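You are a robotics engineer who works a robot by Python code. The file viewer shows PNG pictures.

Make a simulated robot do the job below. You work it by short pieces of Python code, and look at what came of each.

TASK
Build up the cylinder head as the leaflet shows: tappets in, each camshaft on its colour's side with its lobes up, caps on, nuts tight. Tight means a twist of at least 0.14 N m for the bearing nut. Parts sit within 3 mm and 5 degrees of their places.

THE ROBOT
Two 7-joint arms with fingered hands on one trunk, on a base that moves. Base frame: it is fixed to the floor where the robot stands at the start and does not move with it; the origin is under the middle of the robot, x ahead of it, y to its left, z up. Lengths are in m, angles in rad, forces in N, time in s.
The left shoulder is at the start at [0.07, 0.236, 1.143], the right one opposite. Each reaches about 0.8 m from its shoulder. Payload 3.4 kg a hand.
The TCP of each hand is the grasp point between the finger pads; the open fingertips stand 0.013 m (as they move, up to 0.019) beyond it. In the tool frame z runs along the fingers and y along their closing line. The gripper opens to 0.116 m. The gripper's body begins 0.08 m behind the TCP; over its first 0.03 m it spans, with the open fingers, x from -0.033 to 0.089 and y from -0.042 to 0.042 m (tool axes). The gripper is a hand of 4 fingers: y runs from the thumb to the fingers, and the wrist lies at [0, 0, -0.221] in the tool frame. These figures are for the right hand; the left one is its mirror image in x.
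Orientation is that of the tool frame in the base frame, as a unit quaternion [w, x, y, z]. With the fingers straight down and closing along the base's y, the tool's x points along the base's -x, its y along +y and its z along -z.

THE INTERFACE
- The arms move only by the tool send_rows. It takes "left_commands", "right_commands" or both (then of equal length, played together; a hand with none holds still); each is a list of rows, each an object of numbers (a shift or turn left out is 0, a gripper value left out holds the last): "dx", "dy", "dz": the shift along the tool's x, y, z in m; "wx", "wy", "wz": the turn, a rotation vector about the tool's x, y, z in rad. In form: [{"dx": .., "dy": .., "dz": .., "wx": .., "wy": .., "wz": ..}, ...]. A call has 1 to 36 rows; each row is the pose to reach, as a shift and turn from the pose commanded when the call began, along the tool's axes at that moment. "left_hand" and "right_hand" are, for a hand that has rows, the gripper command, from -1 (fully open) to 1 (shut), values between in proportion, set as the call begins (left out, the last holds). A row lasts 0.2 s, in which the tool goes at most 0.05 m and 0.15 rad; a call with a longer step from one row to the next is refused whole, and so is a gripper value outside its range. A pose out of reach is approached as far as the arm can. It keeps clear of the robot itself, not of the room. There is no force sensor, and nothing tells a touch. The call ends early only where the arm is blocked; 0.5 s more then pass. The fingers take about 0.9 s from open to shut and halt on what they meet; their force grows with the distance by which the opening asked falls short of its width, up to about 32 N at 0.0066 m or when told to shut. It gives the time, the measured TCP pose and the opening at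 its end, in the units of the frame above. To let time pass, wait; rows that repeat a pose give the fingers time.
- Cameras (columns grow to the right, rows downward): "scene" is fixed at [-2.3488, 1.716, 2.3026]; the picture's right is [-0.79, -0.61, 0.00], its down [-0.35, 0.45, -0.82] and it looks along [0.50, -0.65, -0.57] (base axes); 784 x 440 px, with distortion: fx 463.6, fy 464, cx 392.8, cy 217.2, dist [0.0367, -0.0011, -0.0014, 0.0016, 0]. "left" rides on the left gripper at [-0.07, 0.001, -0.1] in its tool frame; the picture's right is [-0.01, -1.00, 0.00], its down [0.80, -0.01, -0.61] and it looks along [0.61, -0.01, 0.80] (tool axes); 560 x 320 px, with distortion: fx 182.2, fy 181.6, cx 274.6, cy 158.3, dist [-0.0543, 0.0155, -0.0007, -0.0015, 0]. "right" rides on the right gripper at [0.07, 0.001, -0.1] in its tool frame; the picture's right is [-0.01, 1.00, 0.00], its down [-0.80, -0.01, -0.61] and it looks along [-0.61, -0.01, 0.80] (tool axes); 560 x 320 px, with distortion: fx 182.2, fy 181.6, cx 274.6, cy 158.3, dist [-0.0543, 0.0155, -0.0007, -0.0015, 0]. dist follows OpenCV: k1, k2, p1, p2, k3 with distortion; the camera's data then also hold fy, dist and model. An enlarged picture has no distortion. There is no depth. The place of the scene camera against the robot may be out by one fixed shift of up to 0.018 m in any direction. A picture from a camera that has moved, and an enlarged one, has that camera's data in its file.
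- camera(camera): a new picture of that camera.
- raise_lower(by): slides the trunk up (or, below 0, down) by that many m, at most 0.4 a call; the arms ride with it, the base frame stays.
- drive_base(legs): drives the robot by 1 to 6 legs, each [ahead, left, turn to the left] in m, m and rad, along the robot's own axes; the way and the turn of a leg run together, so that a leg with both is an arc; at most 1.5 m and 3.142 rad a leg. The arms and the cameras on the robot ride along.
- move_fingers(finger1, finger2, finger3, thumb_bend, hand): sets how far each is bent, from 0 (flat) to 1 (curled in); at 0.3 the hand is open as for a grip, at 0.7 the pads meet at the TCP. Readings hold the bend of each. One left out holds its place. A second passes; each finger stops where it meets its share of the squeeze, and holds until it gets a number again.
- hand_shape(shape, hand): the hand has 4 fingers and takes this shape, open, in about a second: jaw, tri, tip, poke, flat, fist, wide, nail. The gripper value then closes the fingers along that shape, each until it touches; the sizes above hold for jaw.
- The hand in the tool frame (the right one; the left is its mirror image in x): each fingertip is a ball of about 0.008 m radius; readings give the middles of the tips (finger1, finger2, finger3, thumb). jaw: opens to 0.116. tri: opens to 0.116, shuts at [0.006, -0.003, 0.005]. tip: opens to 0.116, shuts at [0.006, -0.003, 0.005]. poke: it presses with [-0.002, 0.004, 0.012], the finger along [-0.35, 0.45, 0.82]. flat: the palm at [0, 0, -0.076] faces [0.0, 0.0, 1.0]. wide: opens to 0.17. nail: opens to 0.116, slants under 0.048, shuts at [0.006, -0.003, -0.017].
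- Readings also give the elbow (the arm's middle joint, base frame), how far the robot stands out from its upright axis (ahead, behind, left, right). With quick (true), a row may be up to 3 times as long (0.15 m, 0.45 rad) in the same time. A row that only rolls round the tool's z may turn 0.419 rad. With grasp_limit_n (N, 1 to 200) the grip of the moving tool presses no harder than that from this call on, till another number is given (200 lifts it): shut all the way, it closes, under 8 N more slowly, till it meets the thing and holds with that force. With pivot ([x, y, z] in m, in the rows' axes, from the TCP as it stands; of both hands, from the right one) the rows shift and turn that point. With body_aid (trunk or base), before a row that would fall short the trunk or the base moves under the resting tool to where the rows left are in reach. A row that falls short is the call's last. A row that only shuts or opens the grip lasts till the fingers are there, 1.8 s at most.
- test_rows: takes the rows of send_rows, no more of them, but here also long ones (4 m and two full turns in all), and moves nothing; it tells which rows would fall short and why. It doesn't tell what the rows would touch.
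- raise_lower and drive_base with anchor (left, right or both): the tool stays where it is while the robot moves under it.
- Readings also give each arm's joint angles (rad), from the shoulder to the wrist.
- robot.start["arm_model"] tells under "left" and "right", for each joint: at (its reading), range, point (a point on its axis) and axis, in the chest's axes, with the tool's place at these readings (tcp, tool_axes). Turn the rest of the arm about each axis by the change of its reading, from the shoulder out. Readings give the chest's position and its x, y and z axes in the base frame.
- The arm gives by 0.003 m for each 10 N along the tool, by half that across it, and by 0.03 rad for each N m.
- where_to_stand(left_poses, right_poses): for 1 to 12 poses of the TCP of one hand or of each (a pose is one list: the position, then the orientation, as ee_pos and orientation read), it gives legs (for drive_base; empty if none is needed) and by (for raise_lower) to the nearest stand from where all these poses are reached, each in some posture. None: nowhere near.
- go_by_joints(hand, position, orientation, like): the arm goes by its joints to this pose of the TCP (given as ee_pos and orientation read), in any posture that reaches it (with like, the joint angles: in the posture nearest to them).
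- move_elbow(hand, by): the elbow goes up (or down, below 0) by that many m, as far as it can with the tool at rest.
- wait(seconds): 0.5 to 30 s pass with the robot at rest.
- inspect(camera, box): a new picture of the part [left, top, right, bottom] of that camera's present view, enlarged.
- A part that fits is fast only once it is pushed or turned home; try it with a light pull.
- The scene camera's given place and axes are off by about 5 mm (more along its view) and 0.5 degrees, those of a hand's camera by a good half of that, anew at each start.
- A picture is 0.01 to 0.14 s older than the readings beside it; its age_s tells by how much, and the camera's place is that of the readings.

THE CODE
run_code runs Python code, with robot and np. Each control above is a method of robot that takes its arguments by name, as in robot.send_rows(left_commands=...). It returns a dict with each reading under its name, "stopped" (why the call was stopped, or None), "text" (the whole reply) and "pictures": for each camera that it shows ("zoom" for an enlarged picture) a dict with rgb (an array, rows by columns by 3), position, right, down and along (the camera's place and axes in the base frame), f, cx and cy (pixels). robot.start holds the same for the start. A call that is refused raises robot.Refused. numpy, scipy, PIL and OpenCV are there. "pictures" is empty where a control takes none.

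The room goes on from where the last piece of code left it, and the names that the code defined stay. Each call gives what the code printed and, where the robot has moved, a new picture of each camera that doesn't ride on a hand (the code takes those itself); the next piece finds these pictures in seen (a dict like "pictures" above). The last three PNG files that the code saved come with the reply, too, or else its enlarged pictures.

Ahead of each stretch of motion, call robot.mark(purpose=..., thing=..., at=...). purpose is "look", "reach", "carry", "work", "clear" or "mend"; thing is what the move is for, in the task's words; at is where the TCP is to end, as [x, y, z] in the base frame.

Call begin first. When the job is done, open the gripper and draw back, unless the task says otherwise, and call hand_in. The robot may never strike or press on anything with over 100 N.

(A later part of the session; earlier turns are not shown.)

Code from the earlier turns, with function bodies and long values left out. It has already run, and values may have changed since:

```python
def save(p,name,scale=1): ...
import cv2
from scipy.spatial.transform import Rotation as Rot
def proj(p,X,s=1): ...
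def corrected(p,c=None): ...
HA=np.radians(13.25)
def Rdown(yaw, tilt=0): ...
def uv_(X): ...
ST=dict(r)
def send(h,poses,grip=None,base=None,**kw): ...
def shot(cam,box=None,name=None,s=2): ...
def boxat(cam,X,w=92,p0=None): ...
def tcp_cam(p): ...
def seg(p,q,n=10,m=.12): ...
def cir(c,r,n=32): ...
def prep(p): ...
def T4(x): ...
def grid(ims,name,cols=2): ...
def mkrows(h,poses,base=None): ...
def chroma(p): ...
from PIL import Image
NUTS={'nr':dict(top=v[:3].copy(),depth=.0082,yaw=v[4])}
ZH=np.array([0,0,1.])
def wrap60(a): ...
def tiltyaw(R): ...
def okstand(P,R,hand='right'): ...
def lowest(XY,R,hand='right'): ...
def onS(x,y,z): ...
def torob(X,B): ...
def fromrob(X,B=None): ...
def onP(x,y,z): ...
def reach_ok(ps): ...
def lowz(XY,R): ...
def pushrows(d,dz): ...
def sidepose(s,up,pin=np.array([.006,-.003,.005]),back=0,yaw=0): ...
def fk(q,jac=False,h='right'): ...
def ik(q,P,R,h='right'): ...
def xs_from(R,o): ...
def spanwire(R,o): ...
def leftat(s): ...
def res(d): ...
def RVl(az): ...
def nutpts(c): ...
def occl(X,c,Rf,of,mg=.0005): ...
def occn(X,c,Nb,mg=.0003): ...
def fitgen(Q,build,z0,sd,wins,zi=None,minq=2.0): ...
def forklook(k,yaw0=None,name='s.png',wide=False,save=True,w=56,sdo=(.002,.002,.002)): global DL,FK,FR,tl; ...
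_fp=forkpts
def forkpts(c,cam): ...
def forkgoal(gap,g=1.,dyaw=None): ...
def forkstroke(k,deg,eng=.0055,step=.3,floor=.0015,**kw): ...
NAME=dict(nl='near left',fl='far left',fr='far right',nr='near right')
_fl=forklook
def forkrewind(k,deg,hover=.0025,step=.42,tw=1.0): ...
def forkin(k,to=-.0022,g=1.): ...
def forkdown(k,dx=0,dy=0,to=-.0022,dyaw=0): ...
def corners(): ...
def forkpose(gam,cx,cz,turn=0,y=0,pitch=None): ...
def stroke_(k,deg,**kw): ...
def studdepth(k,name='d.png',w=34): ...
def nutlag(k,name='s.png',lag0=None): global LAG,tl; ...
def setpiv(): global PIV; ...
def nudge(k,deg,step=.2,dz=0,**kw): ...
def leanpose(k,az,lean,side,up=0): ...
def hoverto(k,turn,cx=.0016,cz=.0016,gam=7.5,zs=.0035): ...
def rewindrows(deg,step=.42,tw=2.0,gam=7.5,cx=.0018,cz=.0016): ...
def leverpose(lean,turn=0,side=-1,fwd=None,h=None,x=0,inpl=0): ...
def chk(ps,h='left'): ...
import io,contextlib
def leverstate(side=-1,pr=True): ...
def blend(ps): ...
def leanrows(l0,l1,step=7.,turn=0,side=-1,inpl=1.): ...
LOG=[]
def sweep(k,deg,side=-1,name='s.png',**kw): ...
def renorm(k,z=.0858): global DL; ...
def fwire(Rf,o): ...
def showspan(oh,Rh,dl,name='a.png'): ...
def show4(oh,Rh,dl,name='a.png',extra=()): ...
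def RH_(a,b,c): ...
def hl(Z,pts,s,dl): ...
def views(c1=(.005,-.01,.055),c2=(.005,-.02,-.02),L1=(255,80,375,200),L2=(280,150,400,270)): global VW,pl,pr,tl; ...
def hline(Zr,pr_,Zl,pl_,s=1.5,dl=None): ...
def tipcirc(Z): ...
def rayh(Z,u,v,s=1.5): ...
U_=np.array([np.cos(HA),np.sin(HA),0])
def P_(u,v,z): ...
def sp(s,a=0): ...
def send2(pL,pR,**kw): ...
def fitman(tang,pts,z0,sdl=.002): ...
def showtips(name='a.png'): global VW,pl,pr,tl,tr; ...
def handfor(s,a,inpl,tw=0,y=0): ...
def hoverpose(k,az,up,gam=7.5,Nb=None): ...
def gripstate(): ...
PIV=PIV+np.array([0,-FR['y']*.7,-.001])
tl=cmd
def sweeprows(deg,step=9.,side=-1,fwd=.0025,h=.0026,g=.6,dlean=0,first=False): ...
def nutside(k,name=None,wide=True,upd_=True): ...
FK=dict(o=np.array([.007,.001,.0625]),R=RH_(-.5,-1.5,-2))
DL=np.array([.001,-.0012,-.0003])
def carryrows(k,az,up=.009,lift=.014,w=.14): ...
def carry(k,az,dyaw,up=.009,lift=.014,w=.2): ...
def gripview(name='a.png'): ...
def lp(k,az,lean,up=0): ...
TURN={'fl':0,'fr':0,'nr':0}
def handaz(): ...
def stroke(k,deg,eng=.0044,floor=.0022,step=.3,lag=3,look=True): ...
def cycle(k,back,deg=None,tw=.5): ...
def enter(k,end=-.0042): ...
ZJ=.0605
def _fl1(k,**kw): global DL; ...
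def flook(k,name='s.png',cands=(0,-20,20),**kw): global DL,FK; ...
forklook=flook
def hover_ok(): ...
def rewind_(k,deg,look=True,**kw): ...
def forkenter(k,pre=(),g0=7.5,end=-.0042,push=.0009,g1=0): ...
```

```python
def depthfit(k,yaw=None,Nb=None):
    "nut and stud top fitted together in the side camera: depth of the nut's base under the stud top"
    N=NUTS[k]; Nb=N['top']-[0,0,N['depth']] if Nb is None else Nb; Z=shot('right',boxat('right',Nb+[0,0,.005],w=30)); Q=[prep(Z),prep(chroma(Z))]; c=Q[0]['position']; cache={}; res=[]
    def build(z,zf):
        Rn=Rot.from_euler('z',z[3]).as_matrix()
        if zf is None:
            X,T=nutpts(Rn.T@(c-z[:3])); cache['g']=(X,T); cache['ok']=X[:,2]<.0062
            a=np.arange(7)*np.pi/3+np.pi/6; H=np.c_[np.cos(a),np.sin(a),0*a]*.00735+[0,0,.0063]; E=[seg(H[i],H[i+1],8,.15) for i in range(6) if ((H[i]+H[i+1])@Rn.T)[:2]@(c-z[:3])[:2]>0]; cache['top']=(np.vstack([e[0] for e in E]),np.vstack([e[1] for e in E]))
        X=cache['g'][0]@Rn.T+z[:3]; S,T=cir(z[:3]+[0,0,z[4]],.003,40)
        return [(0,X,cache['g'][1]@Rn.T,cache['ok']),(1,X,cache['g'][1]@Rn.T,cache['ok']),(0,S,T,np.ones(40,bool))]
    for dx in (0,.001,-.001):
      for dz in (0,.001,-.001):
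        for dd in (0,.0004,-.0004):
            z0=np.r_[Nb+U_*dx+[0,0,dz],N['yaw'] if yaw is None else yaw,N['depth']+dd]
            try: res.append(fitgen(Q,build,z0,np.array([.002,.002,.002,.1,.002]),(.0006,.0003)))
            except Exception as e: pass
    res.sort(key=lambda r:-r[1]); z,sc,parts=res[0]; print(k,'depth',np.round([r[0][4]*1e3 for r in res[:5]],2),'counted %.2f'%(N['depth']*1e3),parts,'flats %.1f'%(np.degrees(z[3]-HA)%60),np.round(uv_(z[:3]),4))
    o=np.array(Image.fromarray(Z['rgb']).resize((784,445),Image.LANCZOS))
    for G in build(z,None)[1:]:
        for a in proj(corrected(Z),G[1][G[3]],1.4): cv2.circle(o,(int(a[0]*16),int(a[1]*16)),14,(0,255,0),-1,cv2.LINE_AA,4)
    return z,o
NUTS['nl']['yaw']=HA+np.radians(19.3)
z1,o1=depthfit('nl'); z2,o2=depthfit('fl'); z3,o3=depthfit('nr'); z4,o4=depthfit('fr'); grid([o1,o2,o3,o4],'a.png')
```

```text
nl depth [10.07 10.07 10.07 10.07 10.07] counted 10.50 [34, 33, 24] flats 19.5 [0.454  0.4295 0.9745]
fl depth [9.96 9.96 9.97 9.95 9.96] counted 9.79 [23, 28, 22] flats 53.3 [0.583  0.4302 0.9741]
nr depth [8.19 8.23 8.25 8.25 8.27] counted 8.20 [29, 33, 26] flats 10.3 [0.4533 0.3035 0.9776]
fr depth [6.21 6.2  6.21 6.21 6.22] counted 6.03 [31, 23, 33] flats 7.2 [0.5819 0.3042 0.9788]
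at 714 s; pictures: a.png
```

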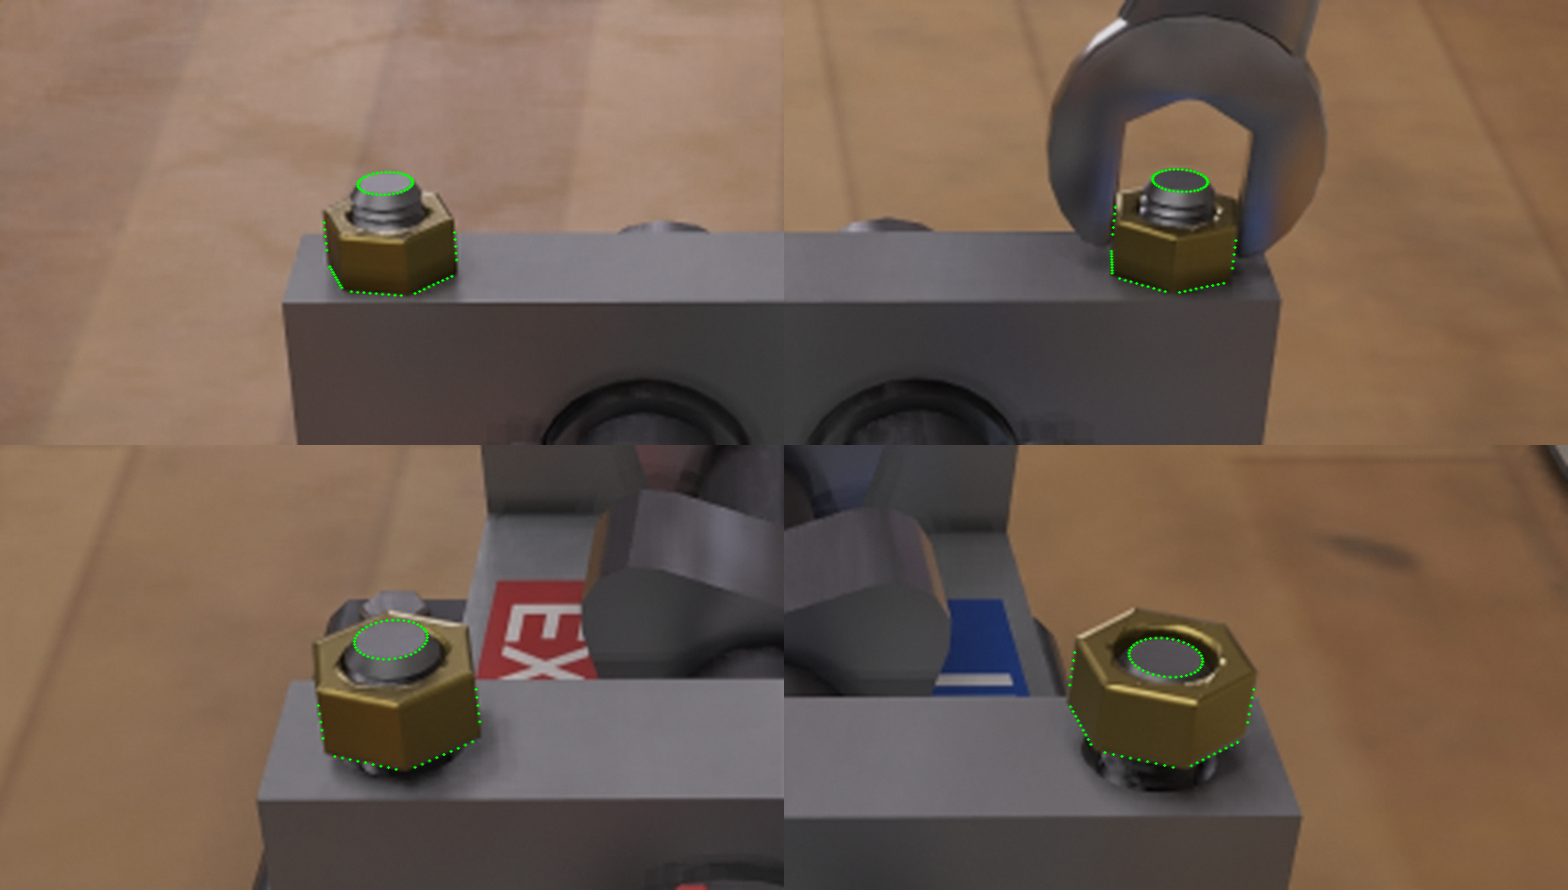

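```python
NUTS['fl']['top']+=ZH*(.0101-NUTS['fl']['depth']); NUTS['fl']['depth']=.0101
def twiststep(k,deg,shift=0,dz=0):
    "roll clockwise about the nut's axis; shift: the nut moves that far toward +x in the hand on the way"
    global PIV
    n=max(2,int(np.ceil(np.radians(abs(deg))/.25+1))); wt=np.ones(n); wt[0]=.6; wt[-1]=.5; ps=[]; A=tl[0]+tl[1]@PIV; y0=NUTS[k]['yaw']; h0=handaz()
    for s in np.cumsum(wt)/wt.sum():
        R=Rot.from_euler('z',-np.radians(deg)*s).as_matrix()@tl[1]; ps.append((A+ZH*dz*s-R@(PIV+[shift*s,0,0]),R))
    robot.mark(purpose='work',thing='bearing nut (%s)'%NAME[k],at=[float(a) for a in ps[-1][0]])
    send('left',ps,base=tl,quick=True); PIV=PIV+[shift,0,dz]; l0=wrap60(np.degrees(y0-HA)-h0); l0=(l0+10)%60-10; l=nutlag(k); d=deg-(l-l0); TURN[k]+=d; print('   t %.1f turned %.1f, in all %.0f'%(ST['time_s'],d,TURN[k])); return l
setpiv(); twiststep('fl',62,shift=.0015)
```

```text
lag 6.4 | flats 53.9 | hand az 107.5 | score 39 | nut in hand [ 4.2  2.2 73.4] | tips [[0.019, 0.0064, 0.0033], [0.0184, -0.008, 0.0029]]
   t 715.4 turned 57.7, in all 1107
at 715 s; pictures: scene, s.png
```

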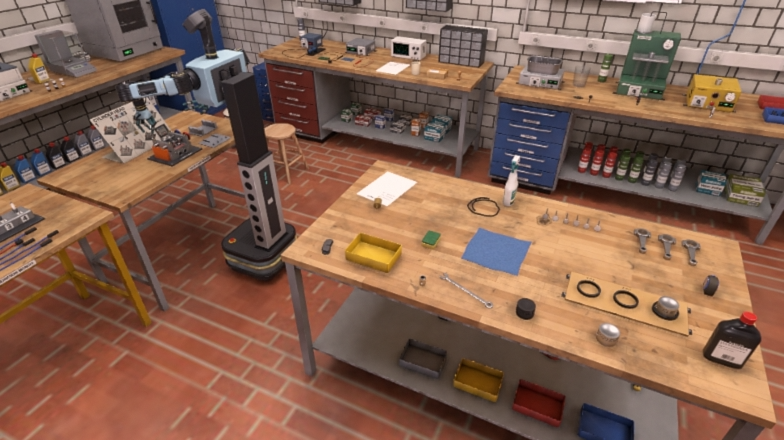

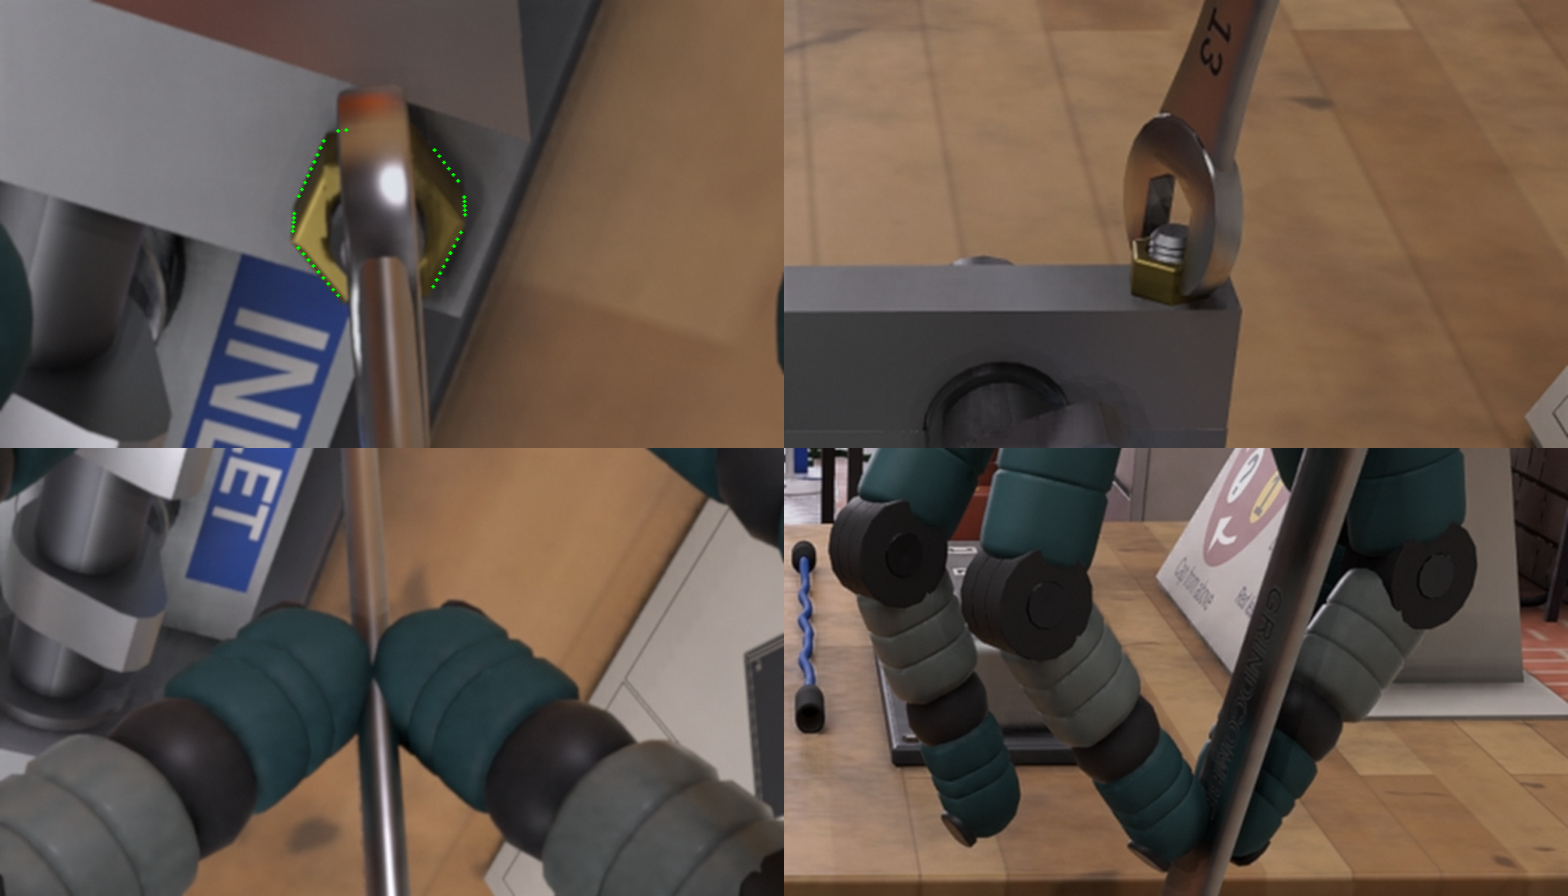

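```python
twiststep('fl',50)
```

```text
lag 15.9 | flats 13.2 | hand az 57.2 | score 31 | nut in hand [ 4.6  1.1 74.3] | tips [[0.019, 0.0064, 0.0033], [0.0184, -0.008, 0.0029]]
   t 717.0 turned 40.5, in all 1147
at 717 s; pictures: scene, s.png
```

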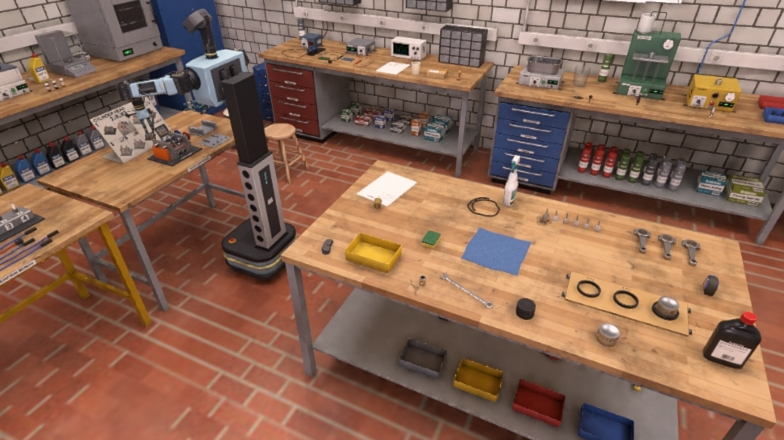

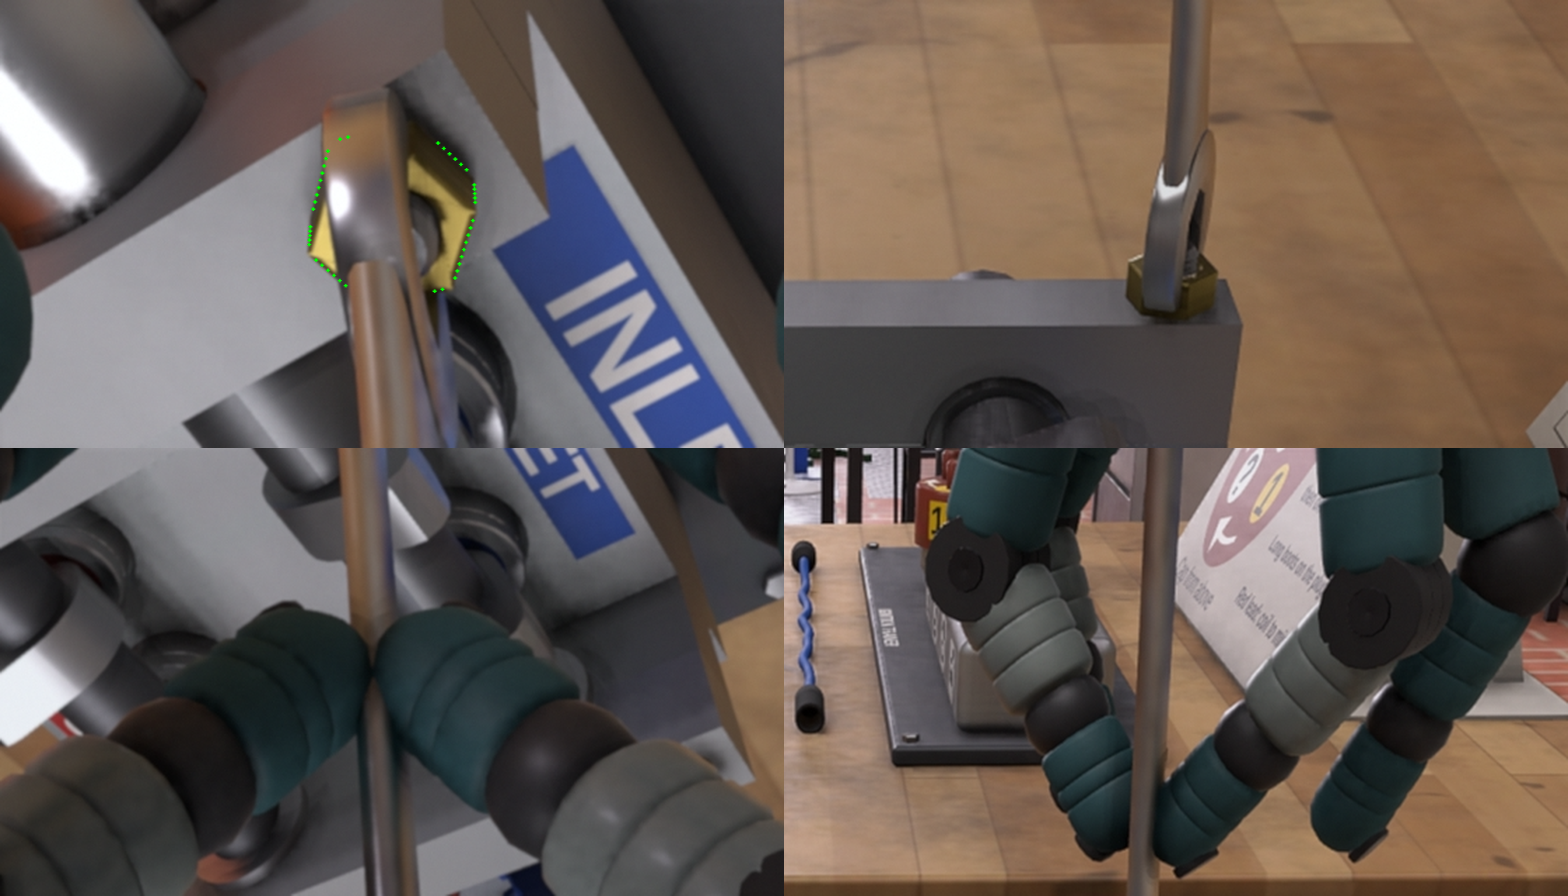

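```python
def fakeFR(k):
    "state from the left camera's nut angle and the known grip, as if the pinch were untwisted"
    global FR
    Rf=tl[1]@FK['R']; xh=np.r_[Rf[:2,0],0]; xh/=np.linalg.norm(xh); A=tl[0]+tl[1]@PIV
    FR=dict(FR); FR.update(Rf=Rf,o=tl[0]+tl[1]@FK['o'],axis=A,xh=xh,yh=np.cross(xh,ZH),dyaw=(np.degrees(NUTS[k]['yaw']-np.arctan2(xh[1],xh[0]))+15)%60-15,yaw=NUTS[k]['yaw']); DL_=A-FR['Nb']; return DL_
def reseat(k,turn,cx=.0016,cz=.0016):
    "untwist, lift off and hover tipped at the flats 'turn' deg anticlockwise"
    un=np.radians(FR['dyaw']-1); A=FR['axis']; tip=FR['o']+FR['Rf']@[0,0,.01095]; th=tl[1].T@(tip-tl[0]); up=A[2]+.0065+.004-tip[2]; ps=[]
    for f,s in ((.7,0),(1,.3),(1,.75),(1,1.05)) if abs(un)>.08 else ((1,.3),(1,.75),(1,1.05)):
        Q=Rot.from_euler('z',un*f).as_matrix(); ps.append((A+Q@(tl[0]-A)+ZH*up*s,Q@tl[1]))
    E=forkpose(7.5,cx,.0035,turn=turn); t0=ps[-1][0]+ps[-1][1]@th; t1=E[0]+E[1]@th; w0,y0=tiltyaw(ps[-1][1]); w1,y1=tiltyaw(E[1]); a=np.radians(turn); dy=a+((y1-y0-a+np.pi)%(2*np.pi)-np.pi)
    n=int(np.ceil(abs(dy)/.36+1.3)); wt=np.ones(n); wt[0]=.35; wt[-1]=.35
    for s in np.cumsum(wt)/wt.sum(): R=Rot.from_rotvec(w0+(w1-w0)*s).as_matrix()@Rdown(y0+dy*s); ps.append((t0+(t1-t0)*s-R@th,R))
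    ps+=[forkpose(7.5,cx,z,turn=turn) for z in ((.0035+cz)/2,cz)]
    r=robot.test_rows(left_commands=mkrows('left',ps,tl))
    if not r['text'].startswith('every row'): print(r['text'][:500]); return False
    robot.mark(purpose='work',thing='bearing nut (%s)'%NAME[k],at=[float(a) for a in ps[-1][0]])
    send('left',ps,base=tl,quick=True); print('t',ST['time_s'],ST['left_joint angles'],ST['left_fingertips'][1:3]); forklook(k,wide=True); gripstate(); return hover_ok()
FK['o']=FK['o']+[.0012,0,0]; FK['R']=RH_(-1,-3.7,-3); print(fakeFR('fl'),DL,FR['dyaw']); ONSET={'fl':1147-22}
print(reseat('fl',-60))
```

```text
[ 0.0023 -0.0045  0.005 ] [ 0.0013 -0.0027  0.0029] 12.988075201359482
t 719.5 [1.408, 0.515, -1.791, 1.154, -1.431, 1.365, -0.78] [[0.019, 0.0064, 0.0033], [0.0184, -0.008, 0.0029]]
fl score 181 [47, 72, 41, 22] | nut base [0.5833 0.4313 0.9735] flats 12.7 | nut from jaw: x 3.40 y 0.22, tips over nut top 4.24, dyaw -0.3 | jaw tilt x 5.1 y 1.5 | in hand [ 3.68  1.01 62.34] rot [-1.7 -5.9 -2.8] | DL [-1.8 -4.8  0.8]
   pinch at s 60.7, handle 4.9 toward +x | ring at [ 55.8  -5.5 -78.6]
   low prong: 3.16 outside its flat, height 2.40 | high prong: -2.77 outside, height 3.59 | y -0.07
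True
at 720 s; pictures: scene, s.png
```

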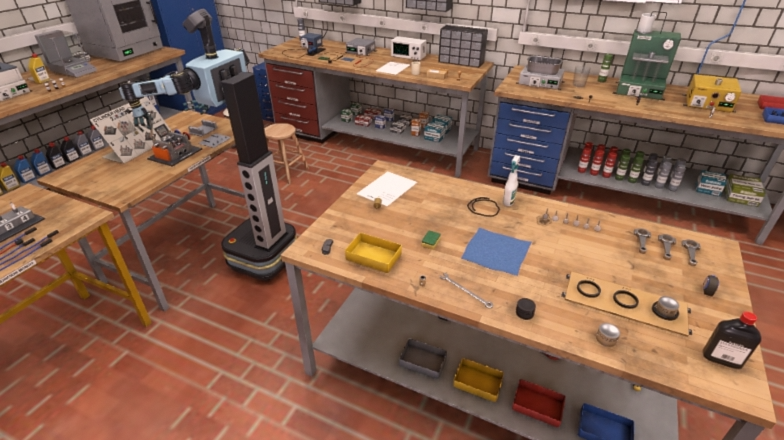

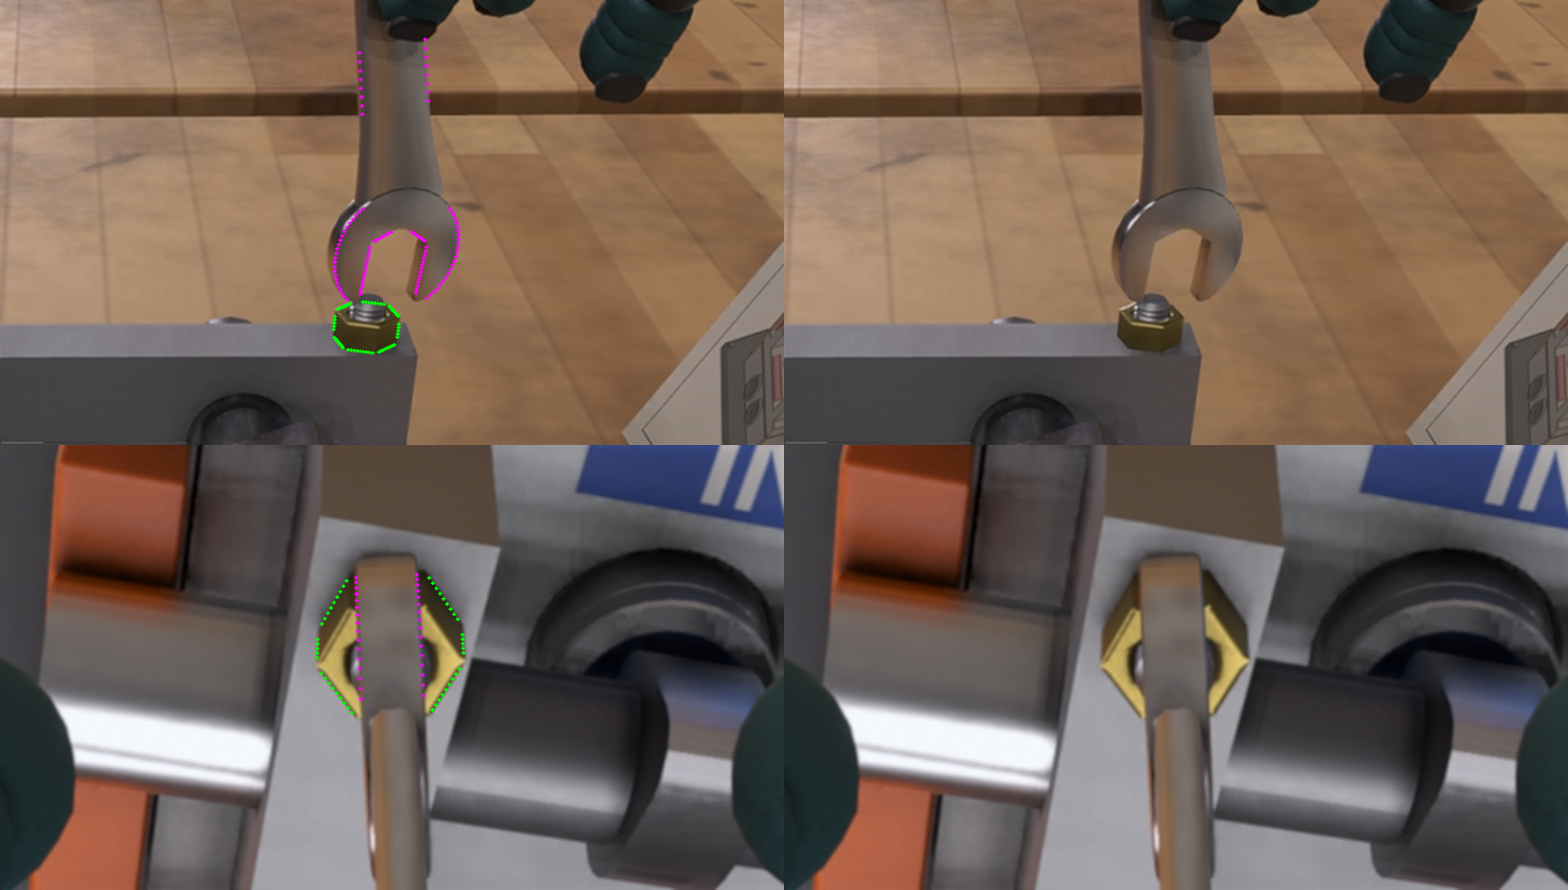

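```python
ZG=gripview(); Zp=shot('left',(245,150,305,184)); save(Zp,'b.png',1.5)
```

```text
at 720 s; pictures: a.png, b.png
```

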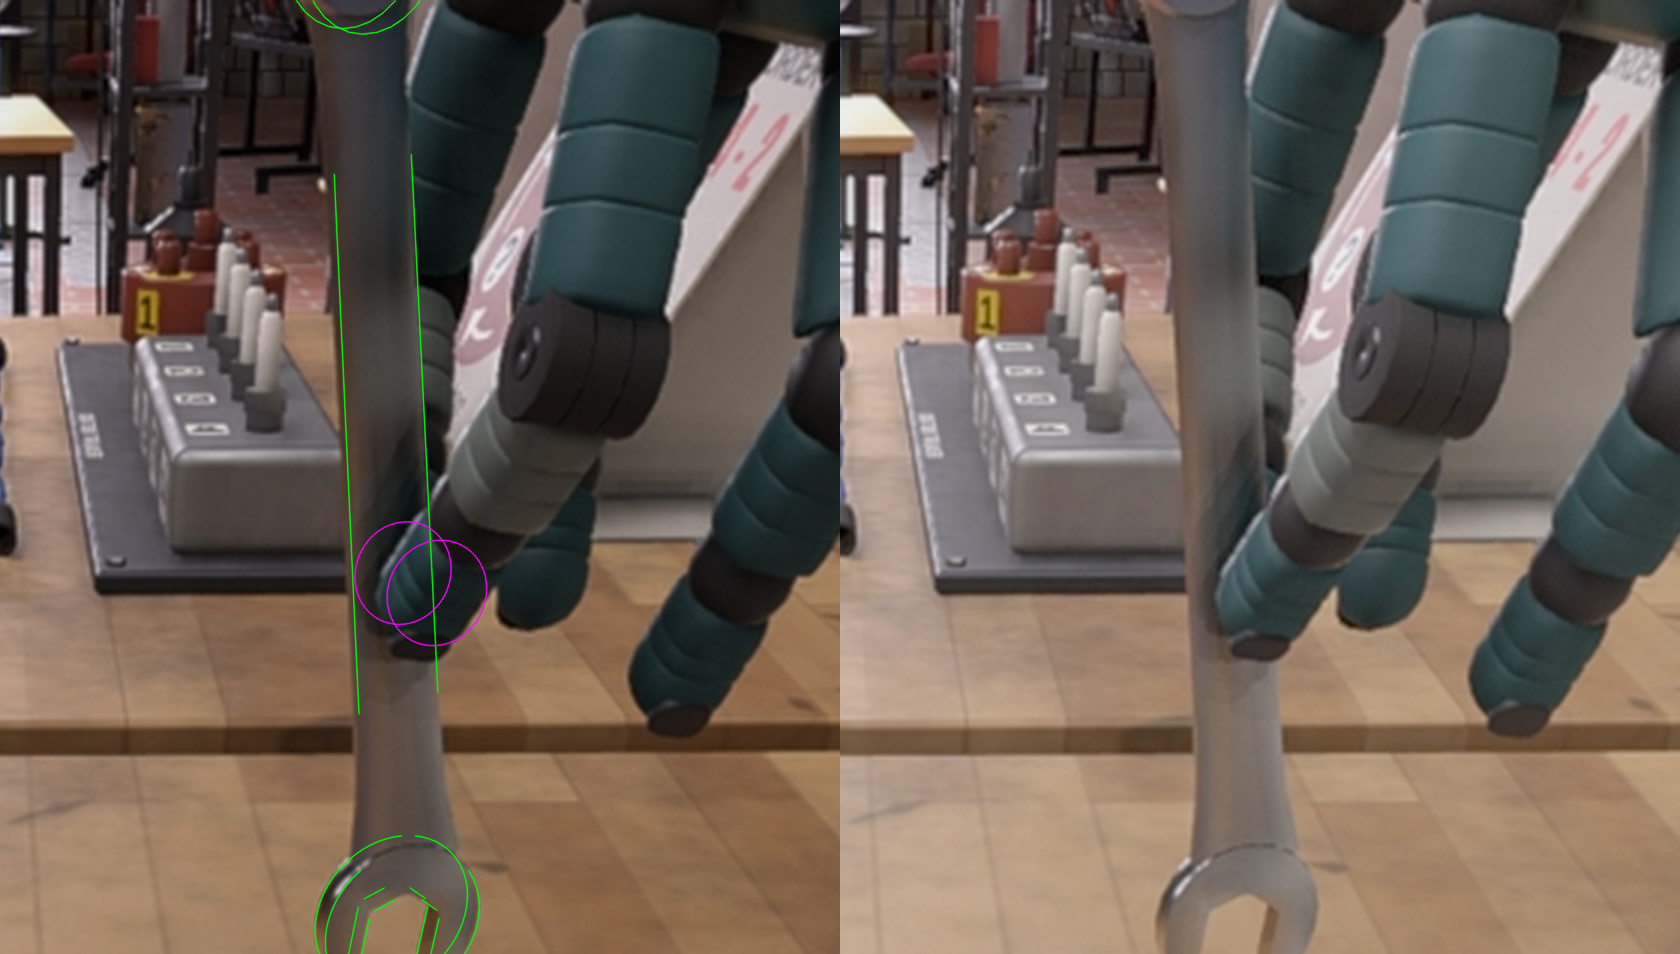

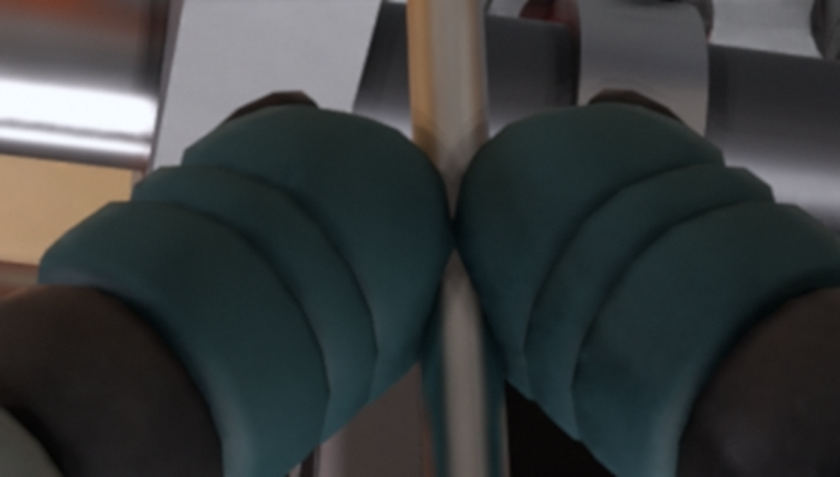

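```python
def lean_(k,lean,turn=0,inpl=-1.):
    n=int(np.ceil(abs(lean)/7.5+1)); wt=np.ones(n); wt[0]=.5; wt[-1]=.45; S=np.r_[0,np.cumsum(wt)/wt.sum()]
    ps=blend([leverpose(lean*s,turn*s,inpl=inpl*(1-s),h=.0019+.0008*s,fwd=.0022*s) for s in S])
    r=robot.test_rows(left_commands=mkrows('left',ps+[leverpose(lean,turn-t) for t in (20,40,60,75)],tl)); print(r['text'].split('\n')[0][:300])
    if not r['text'].startswith('every row'): return False
    robot.mark(purpose='work',thing='bearing nut (%s)'%NAME[k],at=[float(a) for a in ps[-1][0]])
    send('left',ps,base=tl); print(ST['time_s'],ST['left_joint angles']); forklook(k); leverstate(); return True
if enter('fl',end=-.0045): lean_('fl',38)
```

```text
low prong: 3.16 outside its flat, height 2.40 | high prong: -2.77 outside, height 3.59 | y -0.07
t 721.6
fl score 152 [22, 67, 40, 23] | nut base [0.5831 0.4313 0.9734] flats 12.8 | nut from jaw: x 0.07 y 0.18, tips over nut top -4.49, dyaw 0.3 | jaw tilt x -1.2 y 1.6 | in hand [ 3.56  1.02 61.72] rot [-1.7 -5.5 -2.9] | DL [-0.3 -5.2 -0.1]
   low prong: 0.39 outside its flat, height -5.60 | high prong: 0.05 outside, height -5.88 | y -0.04
every row is in reach
723.7 [1.234, -0.291, -2.063, 0.175, -1.627, 1.676, -0.831]
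fl score 134 [22, 59, 33, 21] | nut base [0.5832 0.4319 0.9731] flats 12.2 | nut from jaw: x -0.30 y 1.44, tips over nut top -1.51, dyaw -1.6 | jaw tilt x 1.8 y 34.9 | in hand [ 4.36  2.06 60.25] rot [-2.5 -3.2 -2.4] | DL [-0.7 -5.3  1.9]
   lever: tips x 0.50 fwd 1.56 h 4.00 | lean 37.5 toward -78 | jaw lag -1.6, hand lag -1.5 | jaw x-axis dips -2.3, hand x-axis dips -6.3 | flats 12.2 | tips y [0.0064, -0.008]
at 724 s; pictures: scene, s.png
```

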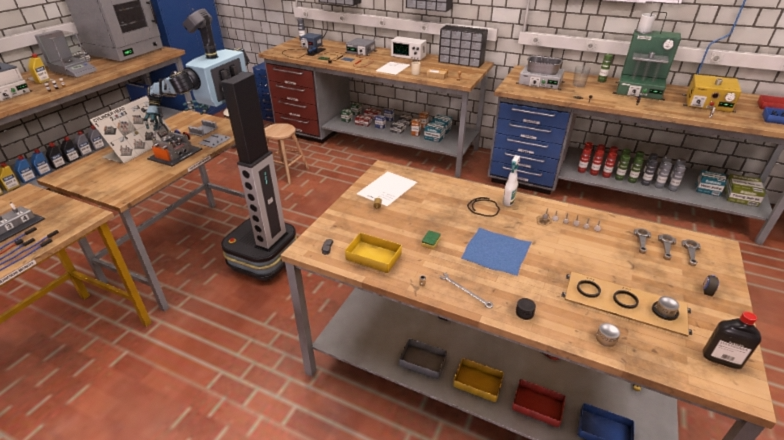

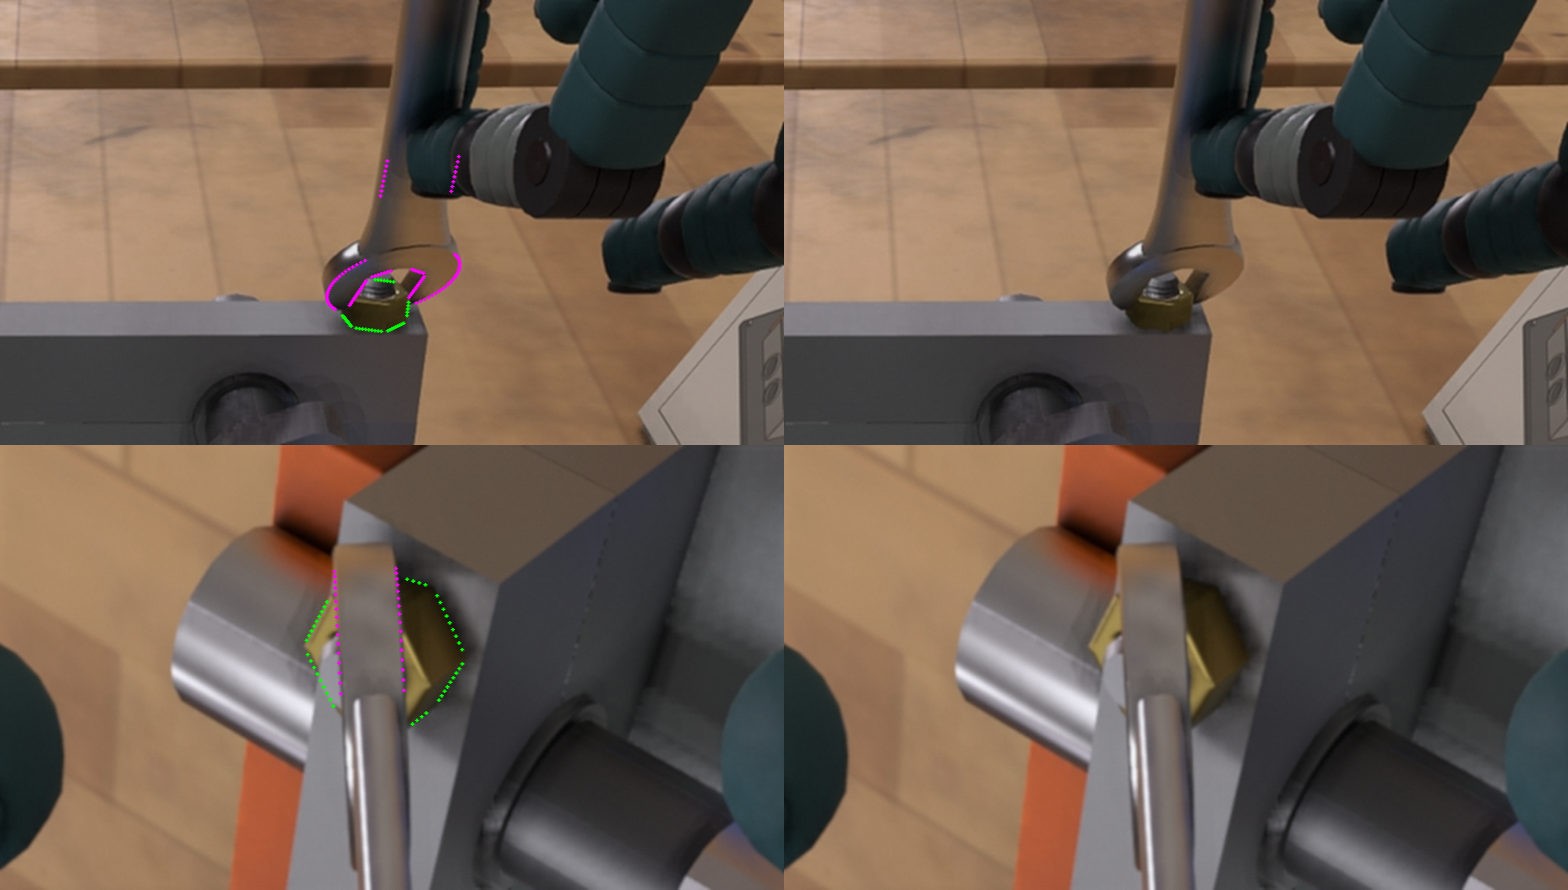

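```python
def sweep(k,deg,side=-1,name='s.png',**kw):
    ps=sweeprows(deg,side=side,**kw); y0=NUTS[k]['yaw']; l0=leverstate(side,False)['handlag']
    r=robot.test_rows(left_commands=mkrows('left',ps,tl))
    if not r['text'].startswith('every row'): print(r['text'][:500]); return
    robot.mark(purpose='work',thing='bearing nut (%s)'%NAME[k],at=[float(a) for a in ps[-1][0]])
    send('left',ps,base=tl); print('t',ST['time_s'],ST['left_joint angles'])
    NUTS[k]['yaw']=y0-np.radians(deg-np.clip(8-l0,1,8)); forklook(k,cands=(0,8),name=name); S=leverstate(side)
    err=tl[1].T@(tl[0]-ps[-1][0]); S['turned']=np.degrees(y0-FR['yaw']); TURN[k]+=S['turned']; S['err']=err
    print('   nut turned %.1f of %.1f, %.0f past seat | hand off its aim (mm) %s | jaw direction %.2f'%(S['turned'],deg,TURN[k]-ONSET[k],np.round(err*1e3,2),np.degrees(np.arctan2(FK['o'][0]+.07,FK['o'][2]+.1))))
    LOG.append((k,deg,S)); return S
print('jaw direction %.2f'%np.degrees(np.arctan2(FK['o'][0]+.07,FK['o'][2]+.1)))
sweep('fl',48,g=.9,first=True,fwd=.0023)
```

```text
jaw direction 24.89
t 725.7 [1.569, 0.159, -2.222, 1.506, -1.911, 1.429, -0.717]
fl score 58 [19, 17, 14, 9] | nut base [0.5844 0.4332 0.9731] flats 36.0 | nut from jaw: x 5.40 y 9.21, tips over nut top 2.46, dyaw 7.4 | jaw tilt x -0.1 y 34.7 | in hand [ 3.88 -1.07 59.78] rot [-2.3 -3.2 -6. ] | DL [-2.4 -1.5 -4.7]
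   lever: tips x -4.56 fwd -6.85 h 7.97 | lean 37.1 toward -114 | jaw lag 7.4, hand lag 10.3 | jaw x-axis dips 0.1, hand x-axis dips -6.0 | flats 36.0 | tips y [0.0064, -0.008]
   nut turned 36.1 of 48.0, 58 past seat | hand off its aim (mm) [-2.71 -0.08 -0.72] | jaw direction 24.81
at 726 s; pictures: scene, s.png
```

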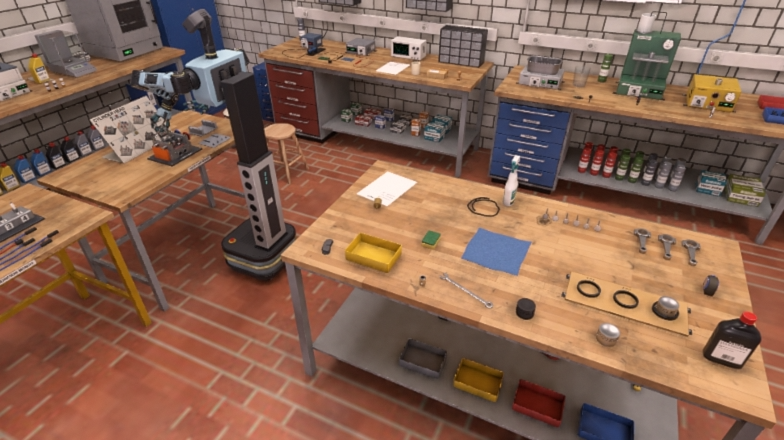

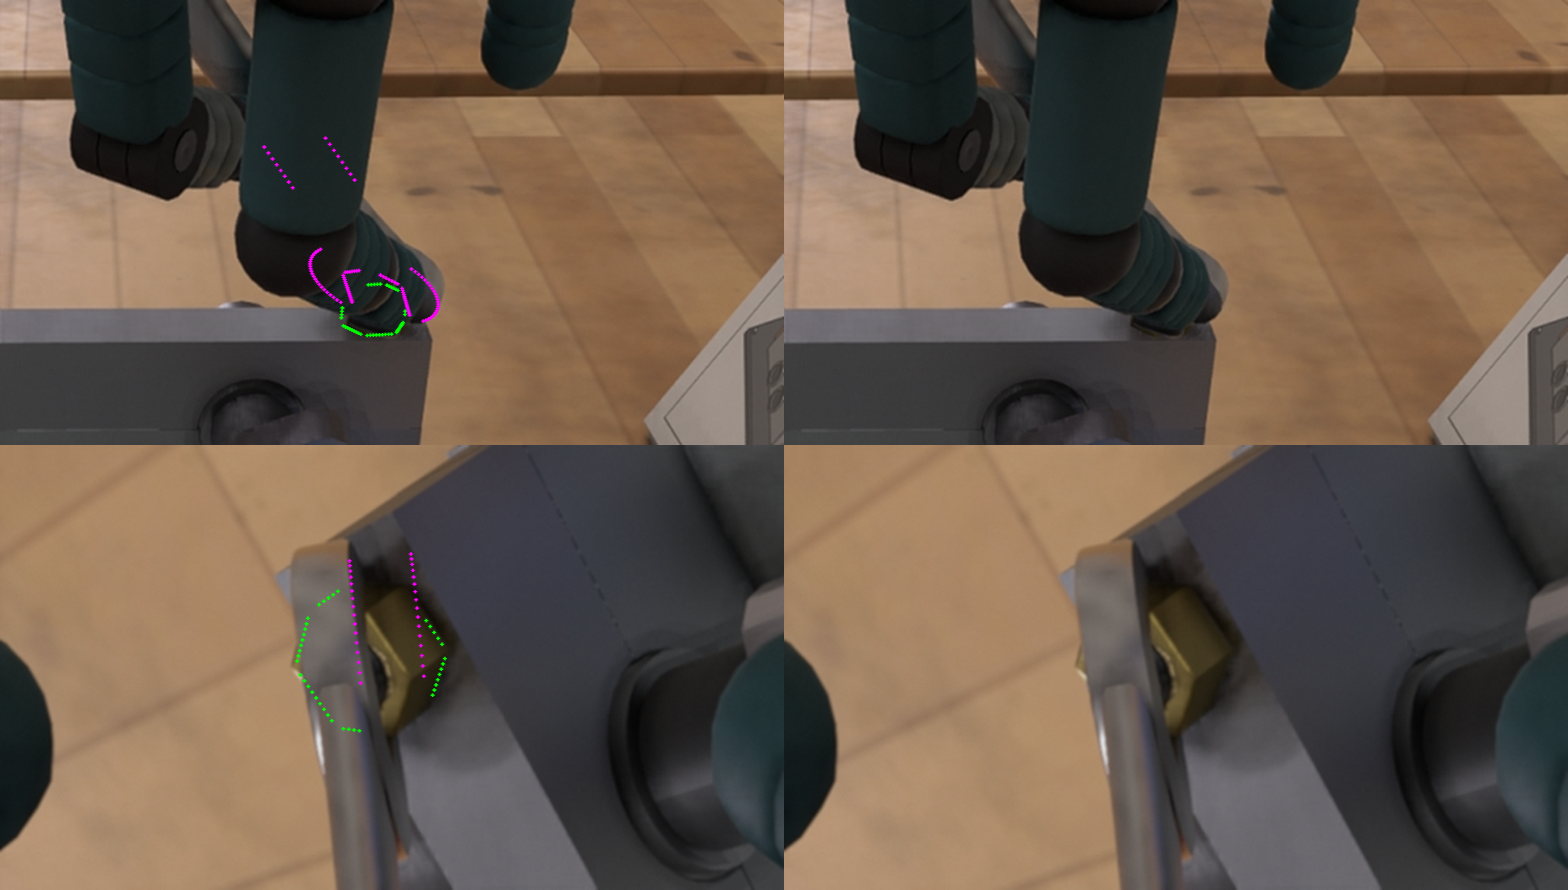

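```python
CAML=np.array([-.07,.001,-.1])
def nutedges(c):
    "outline of the nut plus the edges of its top face and its upright edges, as seen from c"
    X,T=nutpts(c); a=np.arange(7)*np.pi/3+np.pi/6; H=np.c_[np.cos(a),np.sin(a),0*a]*.0073; E=[]
    for i in range(6):
        m=(H[i]+H[i+1])/2
        if (c-m)@m>0: E.append(seg(H[i]+[0,0,.0063],H[i+1]+[0,0,.0063],8,.15))
        m2=(H[i]+H[i-1 if i else 5])/2
        if (c-m)@m>0 and (c-m2)@m2>0: E.append(seg(H[i]*1.01+[0,0,.0008],H[i]*1.01+[0,0,.0056],6,.05))
    return (X,T),(np.vstack([e[0] for e in E]),np.vstack([e[1] for e in E]))
def leftlook(k,At,yaws,name='s.png',ys=(0,.002,.004,-.002)):
    "At: the nut's base in the left hand, roughly; fits nut and jaw in the left picture"
    global tl,FR,FK
    pl=shot('left'); tl=tcp_cam(pl); Z=shot('left',boxat('left',tl[0]+tl[1]@(At-[0,0,.006]),w=70,p0=pl)); Q=[prep(Z),prep(chroma(Z))]; c=Q[0]['position']; cache={}
    # the jaw first: place along y, direction, twist
    def fk_(z):
        d=np.array([np.tan(z[0]),0,1.])*(ZJ+.1); o=CAML+d; o[1]=z[1]; return o,Rot.from_rotvec([(-z[1]-.0005)/.057,np.radians(-2.2)+(o[0]-.0052)/.058,0]).as_matrix()@Rot.from_rotvec([0,0,z[2]]).as_matrix()
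    def bf(z,zf):
        o,R=fk_(z); o=tl[0]+tl[1]@o; R=tl[1]@R
        if zf is None: cache['f']=_fp(R.T@(c-o),'left')
        return [(0,cache['f'][0]@R.T+o,cache['f'][1]@R.T,np.ones(len(cache['f'][0]),bool))]
    res=[]; a0=np.arctan2(FK['o'][0]+.07,FK['o'][2]+.1)
    for y in np.arange(-.003,.0071,.001):
        for tw in (-.04,-.15):
            try: res.append(fitgen(Q,bf,np.r_[a0,y,tw],np.array([.02,.003,.15]),(.0008,.0004)))
            except Exception: pass
    zf_,sf,_=max(res,key=lambda r:r[1]); oF,RF=fk_(zf_); ow=tl[0]+tl[1]@oF; Rw=tl[1]@RF
    u=At-CAML; u/=np.linalg.norm(u); e1=np.cross([0,1,0],u); e1/=np.linalg.norm(e1); e2=np.cross(u,e1)
    def un(z): return tl[0]+tl[1]@(At+e1*z[0]+e2*z[1]),Rot.from_euler('z',z[2]).as_matrix()
    def bn(z,zf):
        Nb,Rn=un(z)
        if zf is None: cache['g']=nutedges(Rn.T@(c-Nb))
        G=[]
        for vi,(X,T) in zip((1,0),cache['g']):
            X=X@Rn.T+Nb; ok=None
            if zf is None:
                d=(X-c)@Rw; p=(c-ow)@Rw; t=(-.010-p[2])/d[:,2]; t2=(.008-p[2])/d[:,2]; y1=p[1]+d[:,1]*t; y2=p[1]+d[:,1]*t2; ok=(np.minimum(y1,y2)>.0034)|(np.maximum(y1,y2)<-.0034)
            G.append((vi,X,T@Rn.T,ok))
        return G
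    res=[]
    for yw in yaws:
        for a in (0,.0012,-.0012):
            for b in np.arange(-.003,.0031,.0015):
                try: res.append(fitgen(Q,bn,np.r_[0,0,yw],np.array([.004,.004,.2]),(.0008,.0004),zi=np.r_[a,b,yw]))
                except Exception: pass
    zn,sn,parts=max(res,key=lambda r:r[1]); Nb,Rn=un(zn); xh=np.r_[Rw[:2,0],0]; xh/=np.linalg.norm(xh)
    FK=dict(o=oF,R=RF); FR=dict(FR); FR.update(Rf=Rw,o=ow,axis=Nb,xh=xh,yh=np.cross(xh,ZH),yaw=zn[2],dyaw=wrap60(np.degrees(zn[2]-np.arctan2(xh[1],xh[0])))); NUTS[k]['yaw']=zn[2]
    Ah=tl[1].T@(Nb-tl[0]); print('left only: jaw score %d nut %s | jaw in hand %s twist %.1f | nut in hand %s, direction %.2f | nut off jaw plane %.2f'%(sf,parts,np.round(oF*1e3,1),np.degrees(zf_[2]),np.round(Ah*1e3,1),np.degrees(np.arctan2(Ah[0]+.07,Ah[2]+.1)),(Nb+[0,0,.00325]-ow)@Rw[:,1]*1e3))
    if name:
        b=np.array(Image.fromarray(np.clip((Z['rgb']/255.)**.75*255,0,255).astype(np.uint8)).resize((784,445),Image.LANCZOS)); im=b.copy()
        for G,col in [(g,(0,255,0)) for g in bn(zn,None)]+[(bf(zf_,None)[0],(255,0,255))]:
            for a in proj(corrected(Z),G[1][G[3]],1.4): cv2.circle(im,(int(a[0]*16),int(a[1]*16)),18,col,-1,cv2.LINE_AA,4)
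        ZR=shot('right',boxat('right',NUTS[k]['top']+[0,0,.005],w=60)); Zp=shot('left',(235,140,315,186))
        grid([im,b]+[np.array(Image.fromarray(a['rgb']).resize((784,445),Image.LANCZOS)) for a in (ZR,Zp)],name)
    return Ah
ny=np.r_[tl[1][:2,1],0]; ny/=np.linalg.norm(ny)
At=np.array([.0044,.002,.0714])+tl[1].T@(-ny*.0022-ZH*.0028); print(At); FK['o']=np.array([.0044,.002,.0605])
At=leftlook('fl',At,HA+np.radians([30,36,42])); leverstate()
```

```text
[ 0.0043 -0.0014  0.0724]
left only: jaw score 20 nut [23, 17] | jaw in hand [ 4.6  4.2 60.5] twist -7.5 | nut in hand [ 4.4 -0.3 72.4], direction 23.34 | nut off jaw plane -3.31
   lever: tips x -1.43 fwd 3.67 h 3.87 | lean 39.4 toward -114 | jaw lag 6.6, hand lag 10.6 | jaw x-axis dips 1.0, hand x-axis dips -6.0 | flats 36.3 | tips y [0.0064, -0.008]
at 726 s; pictures: s.png
```

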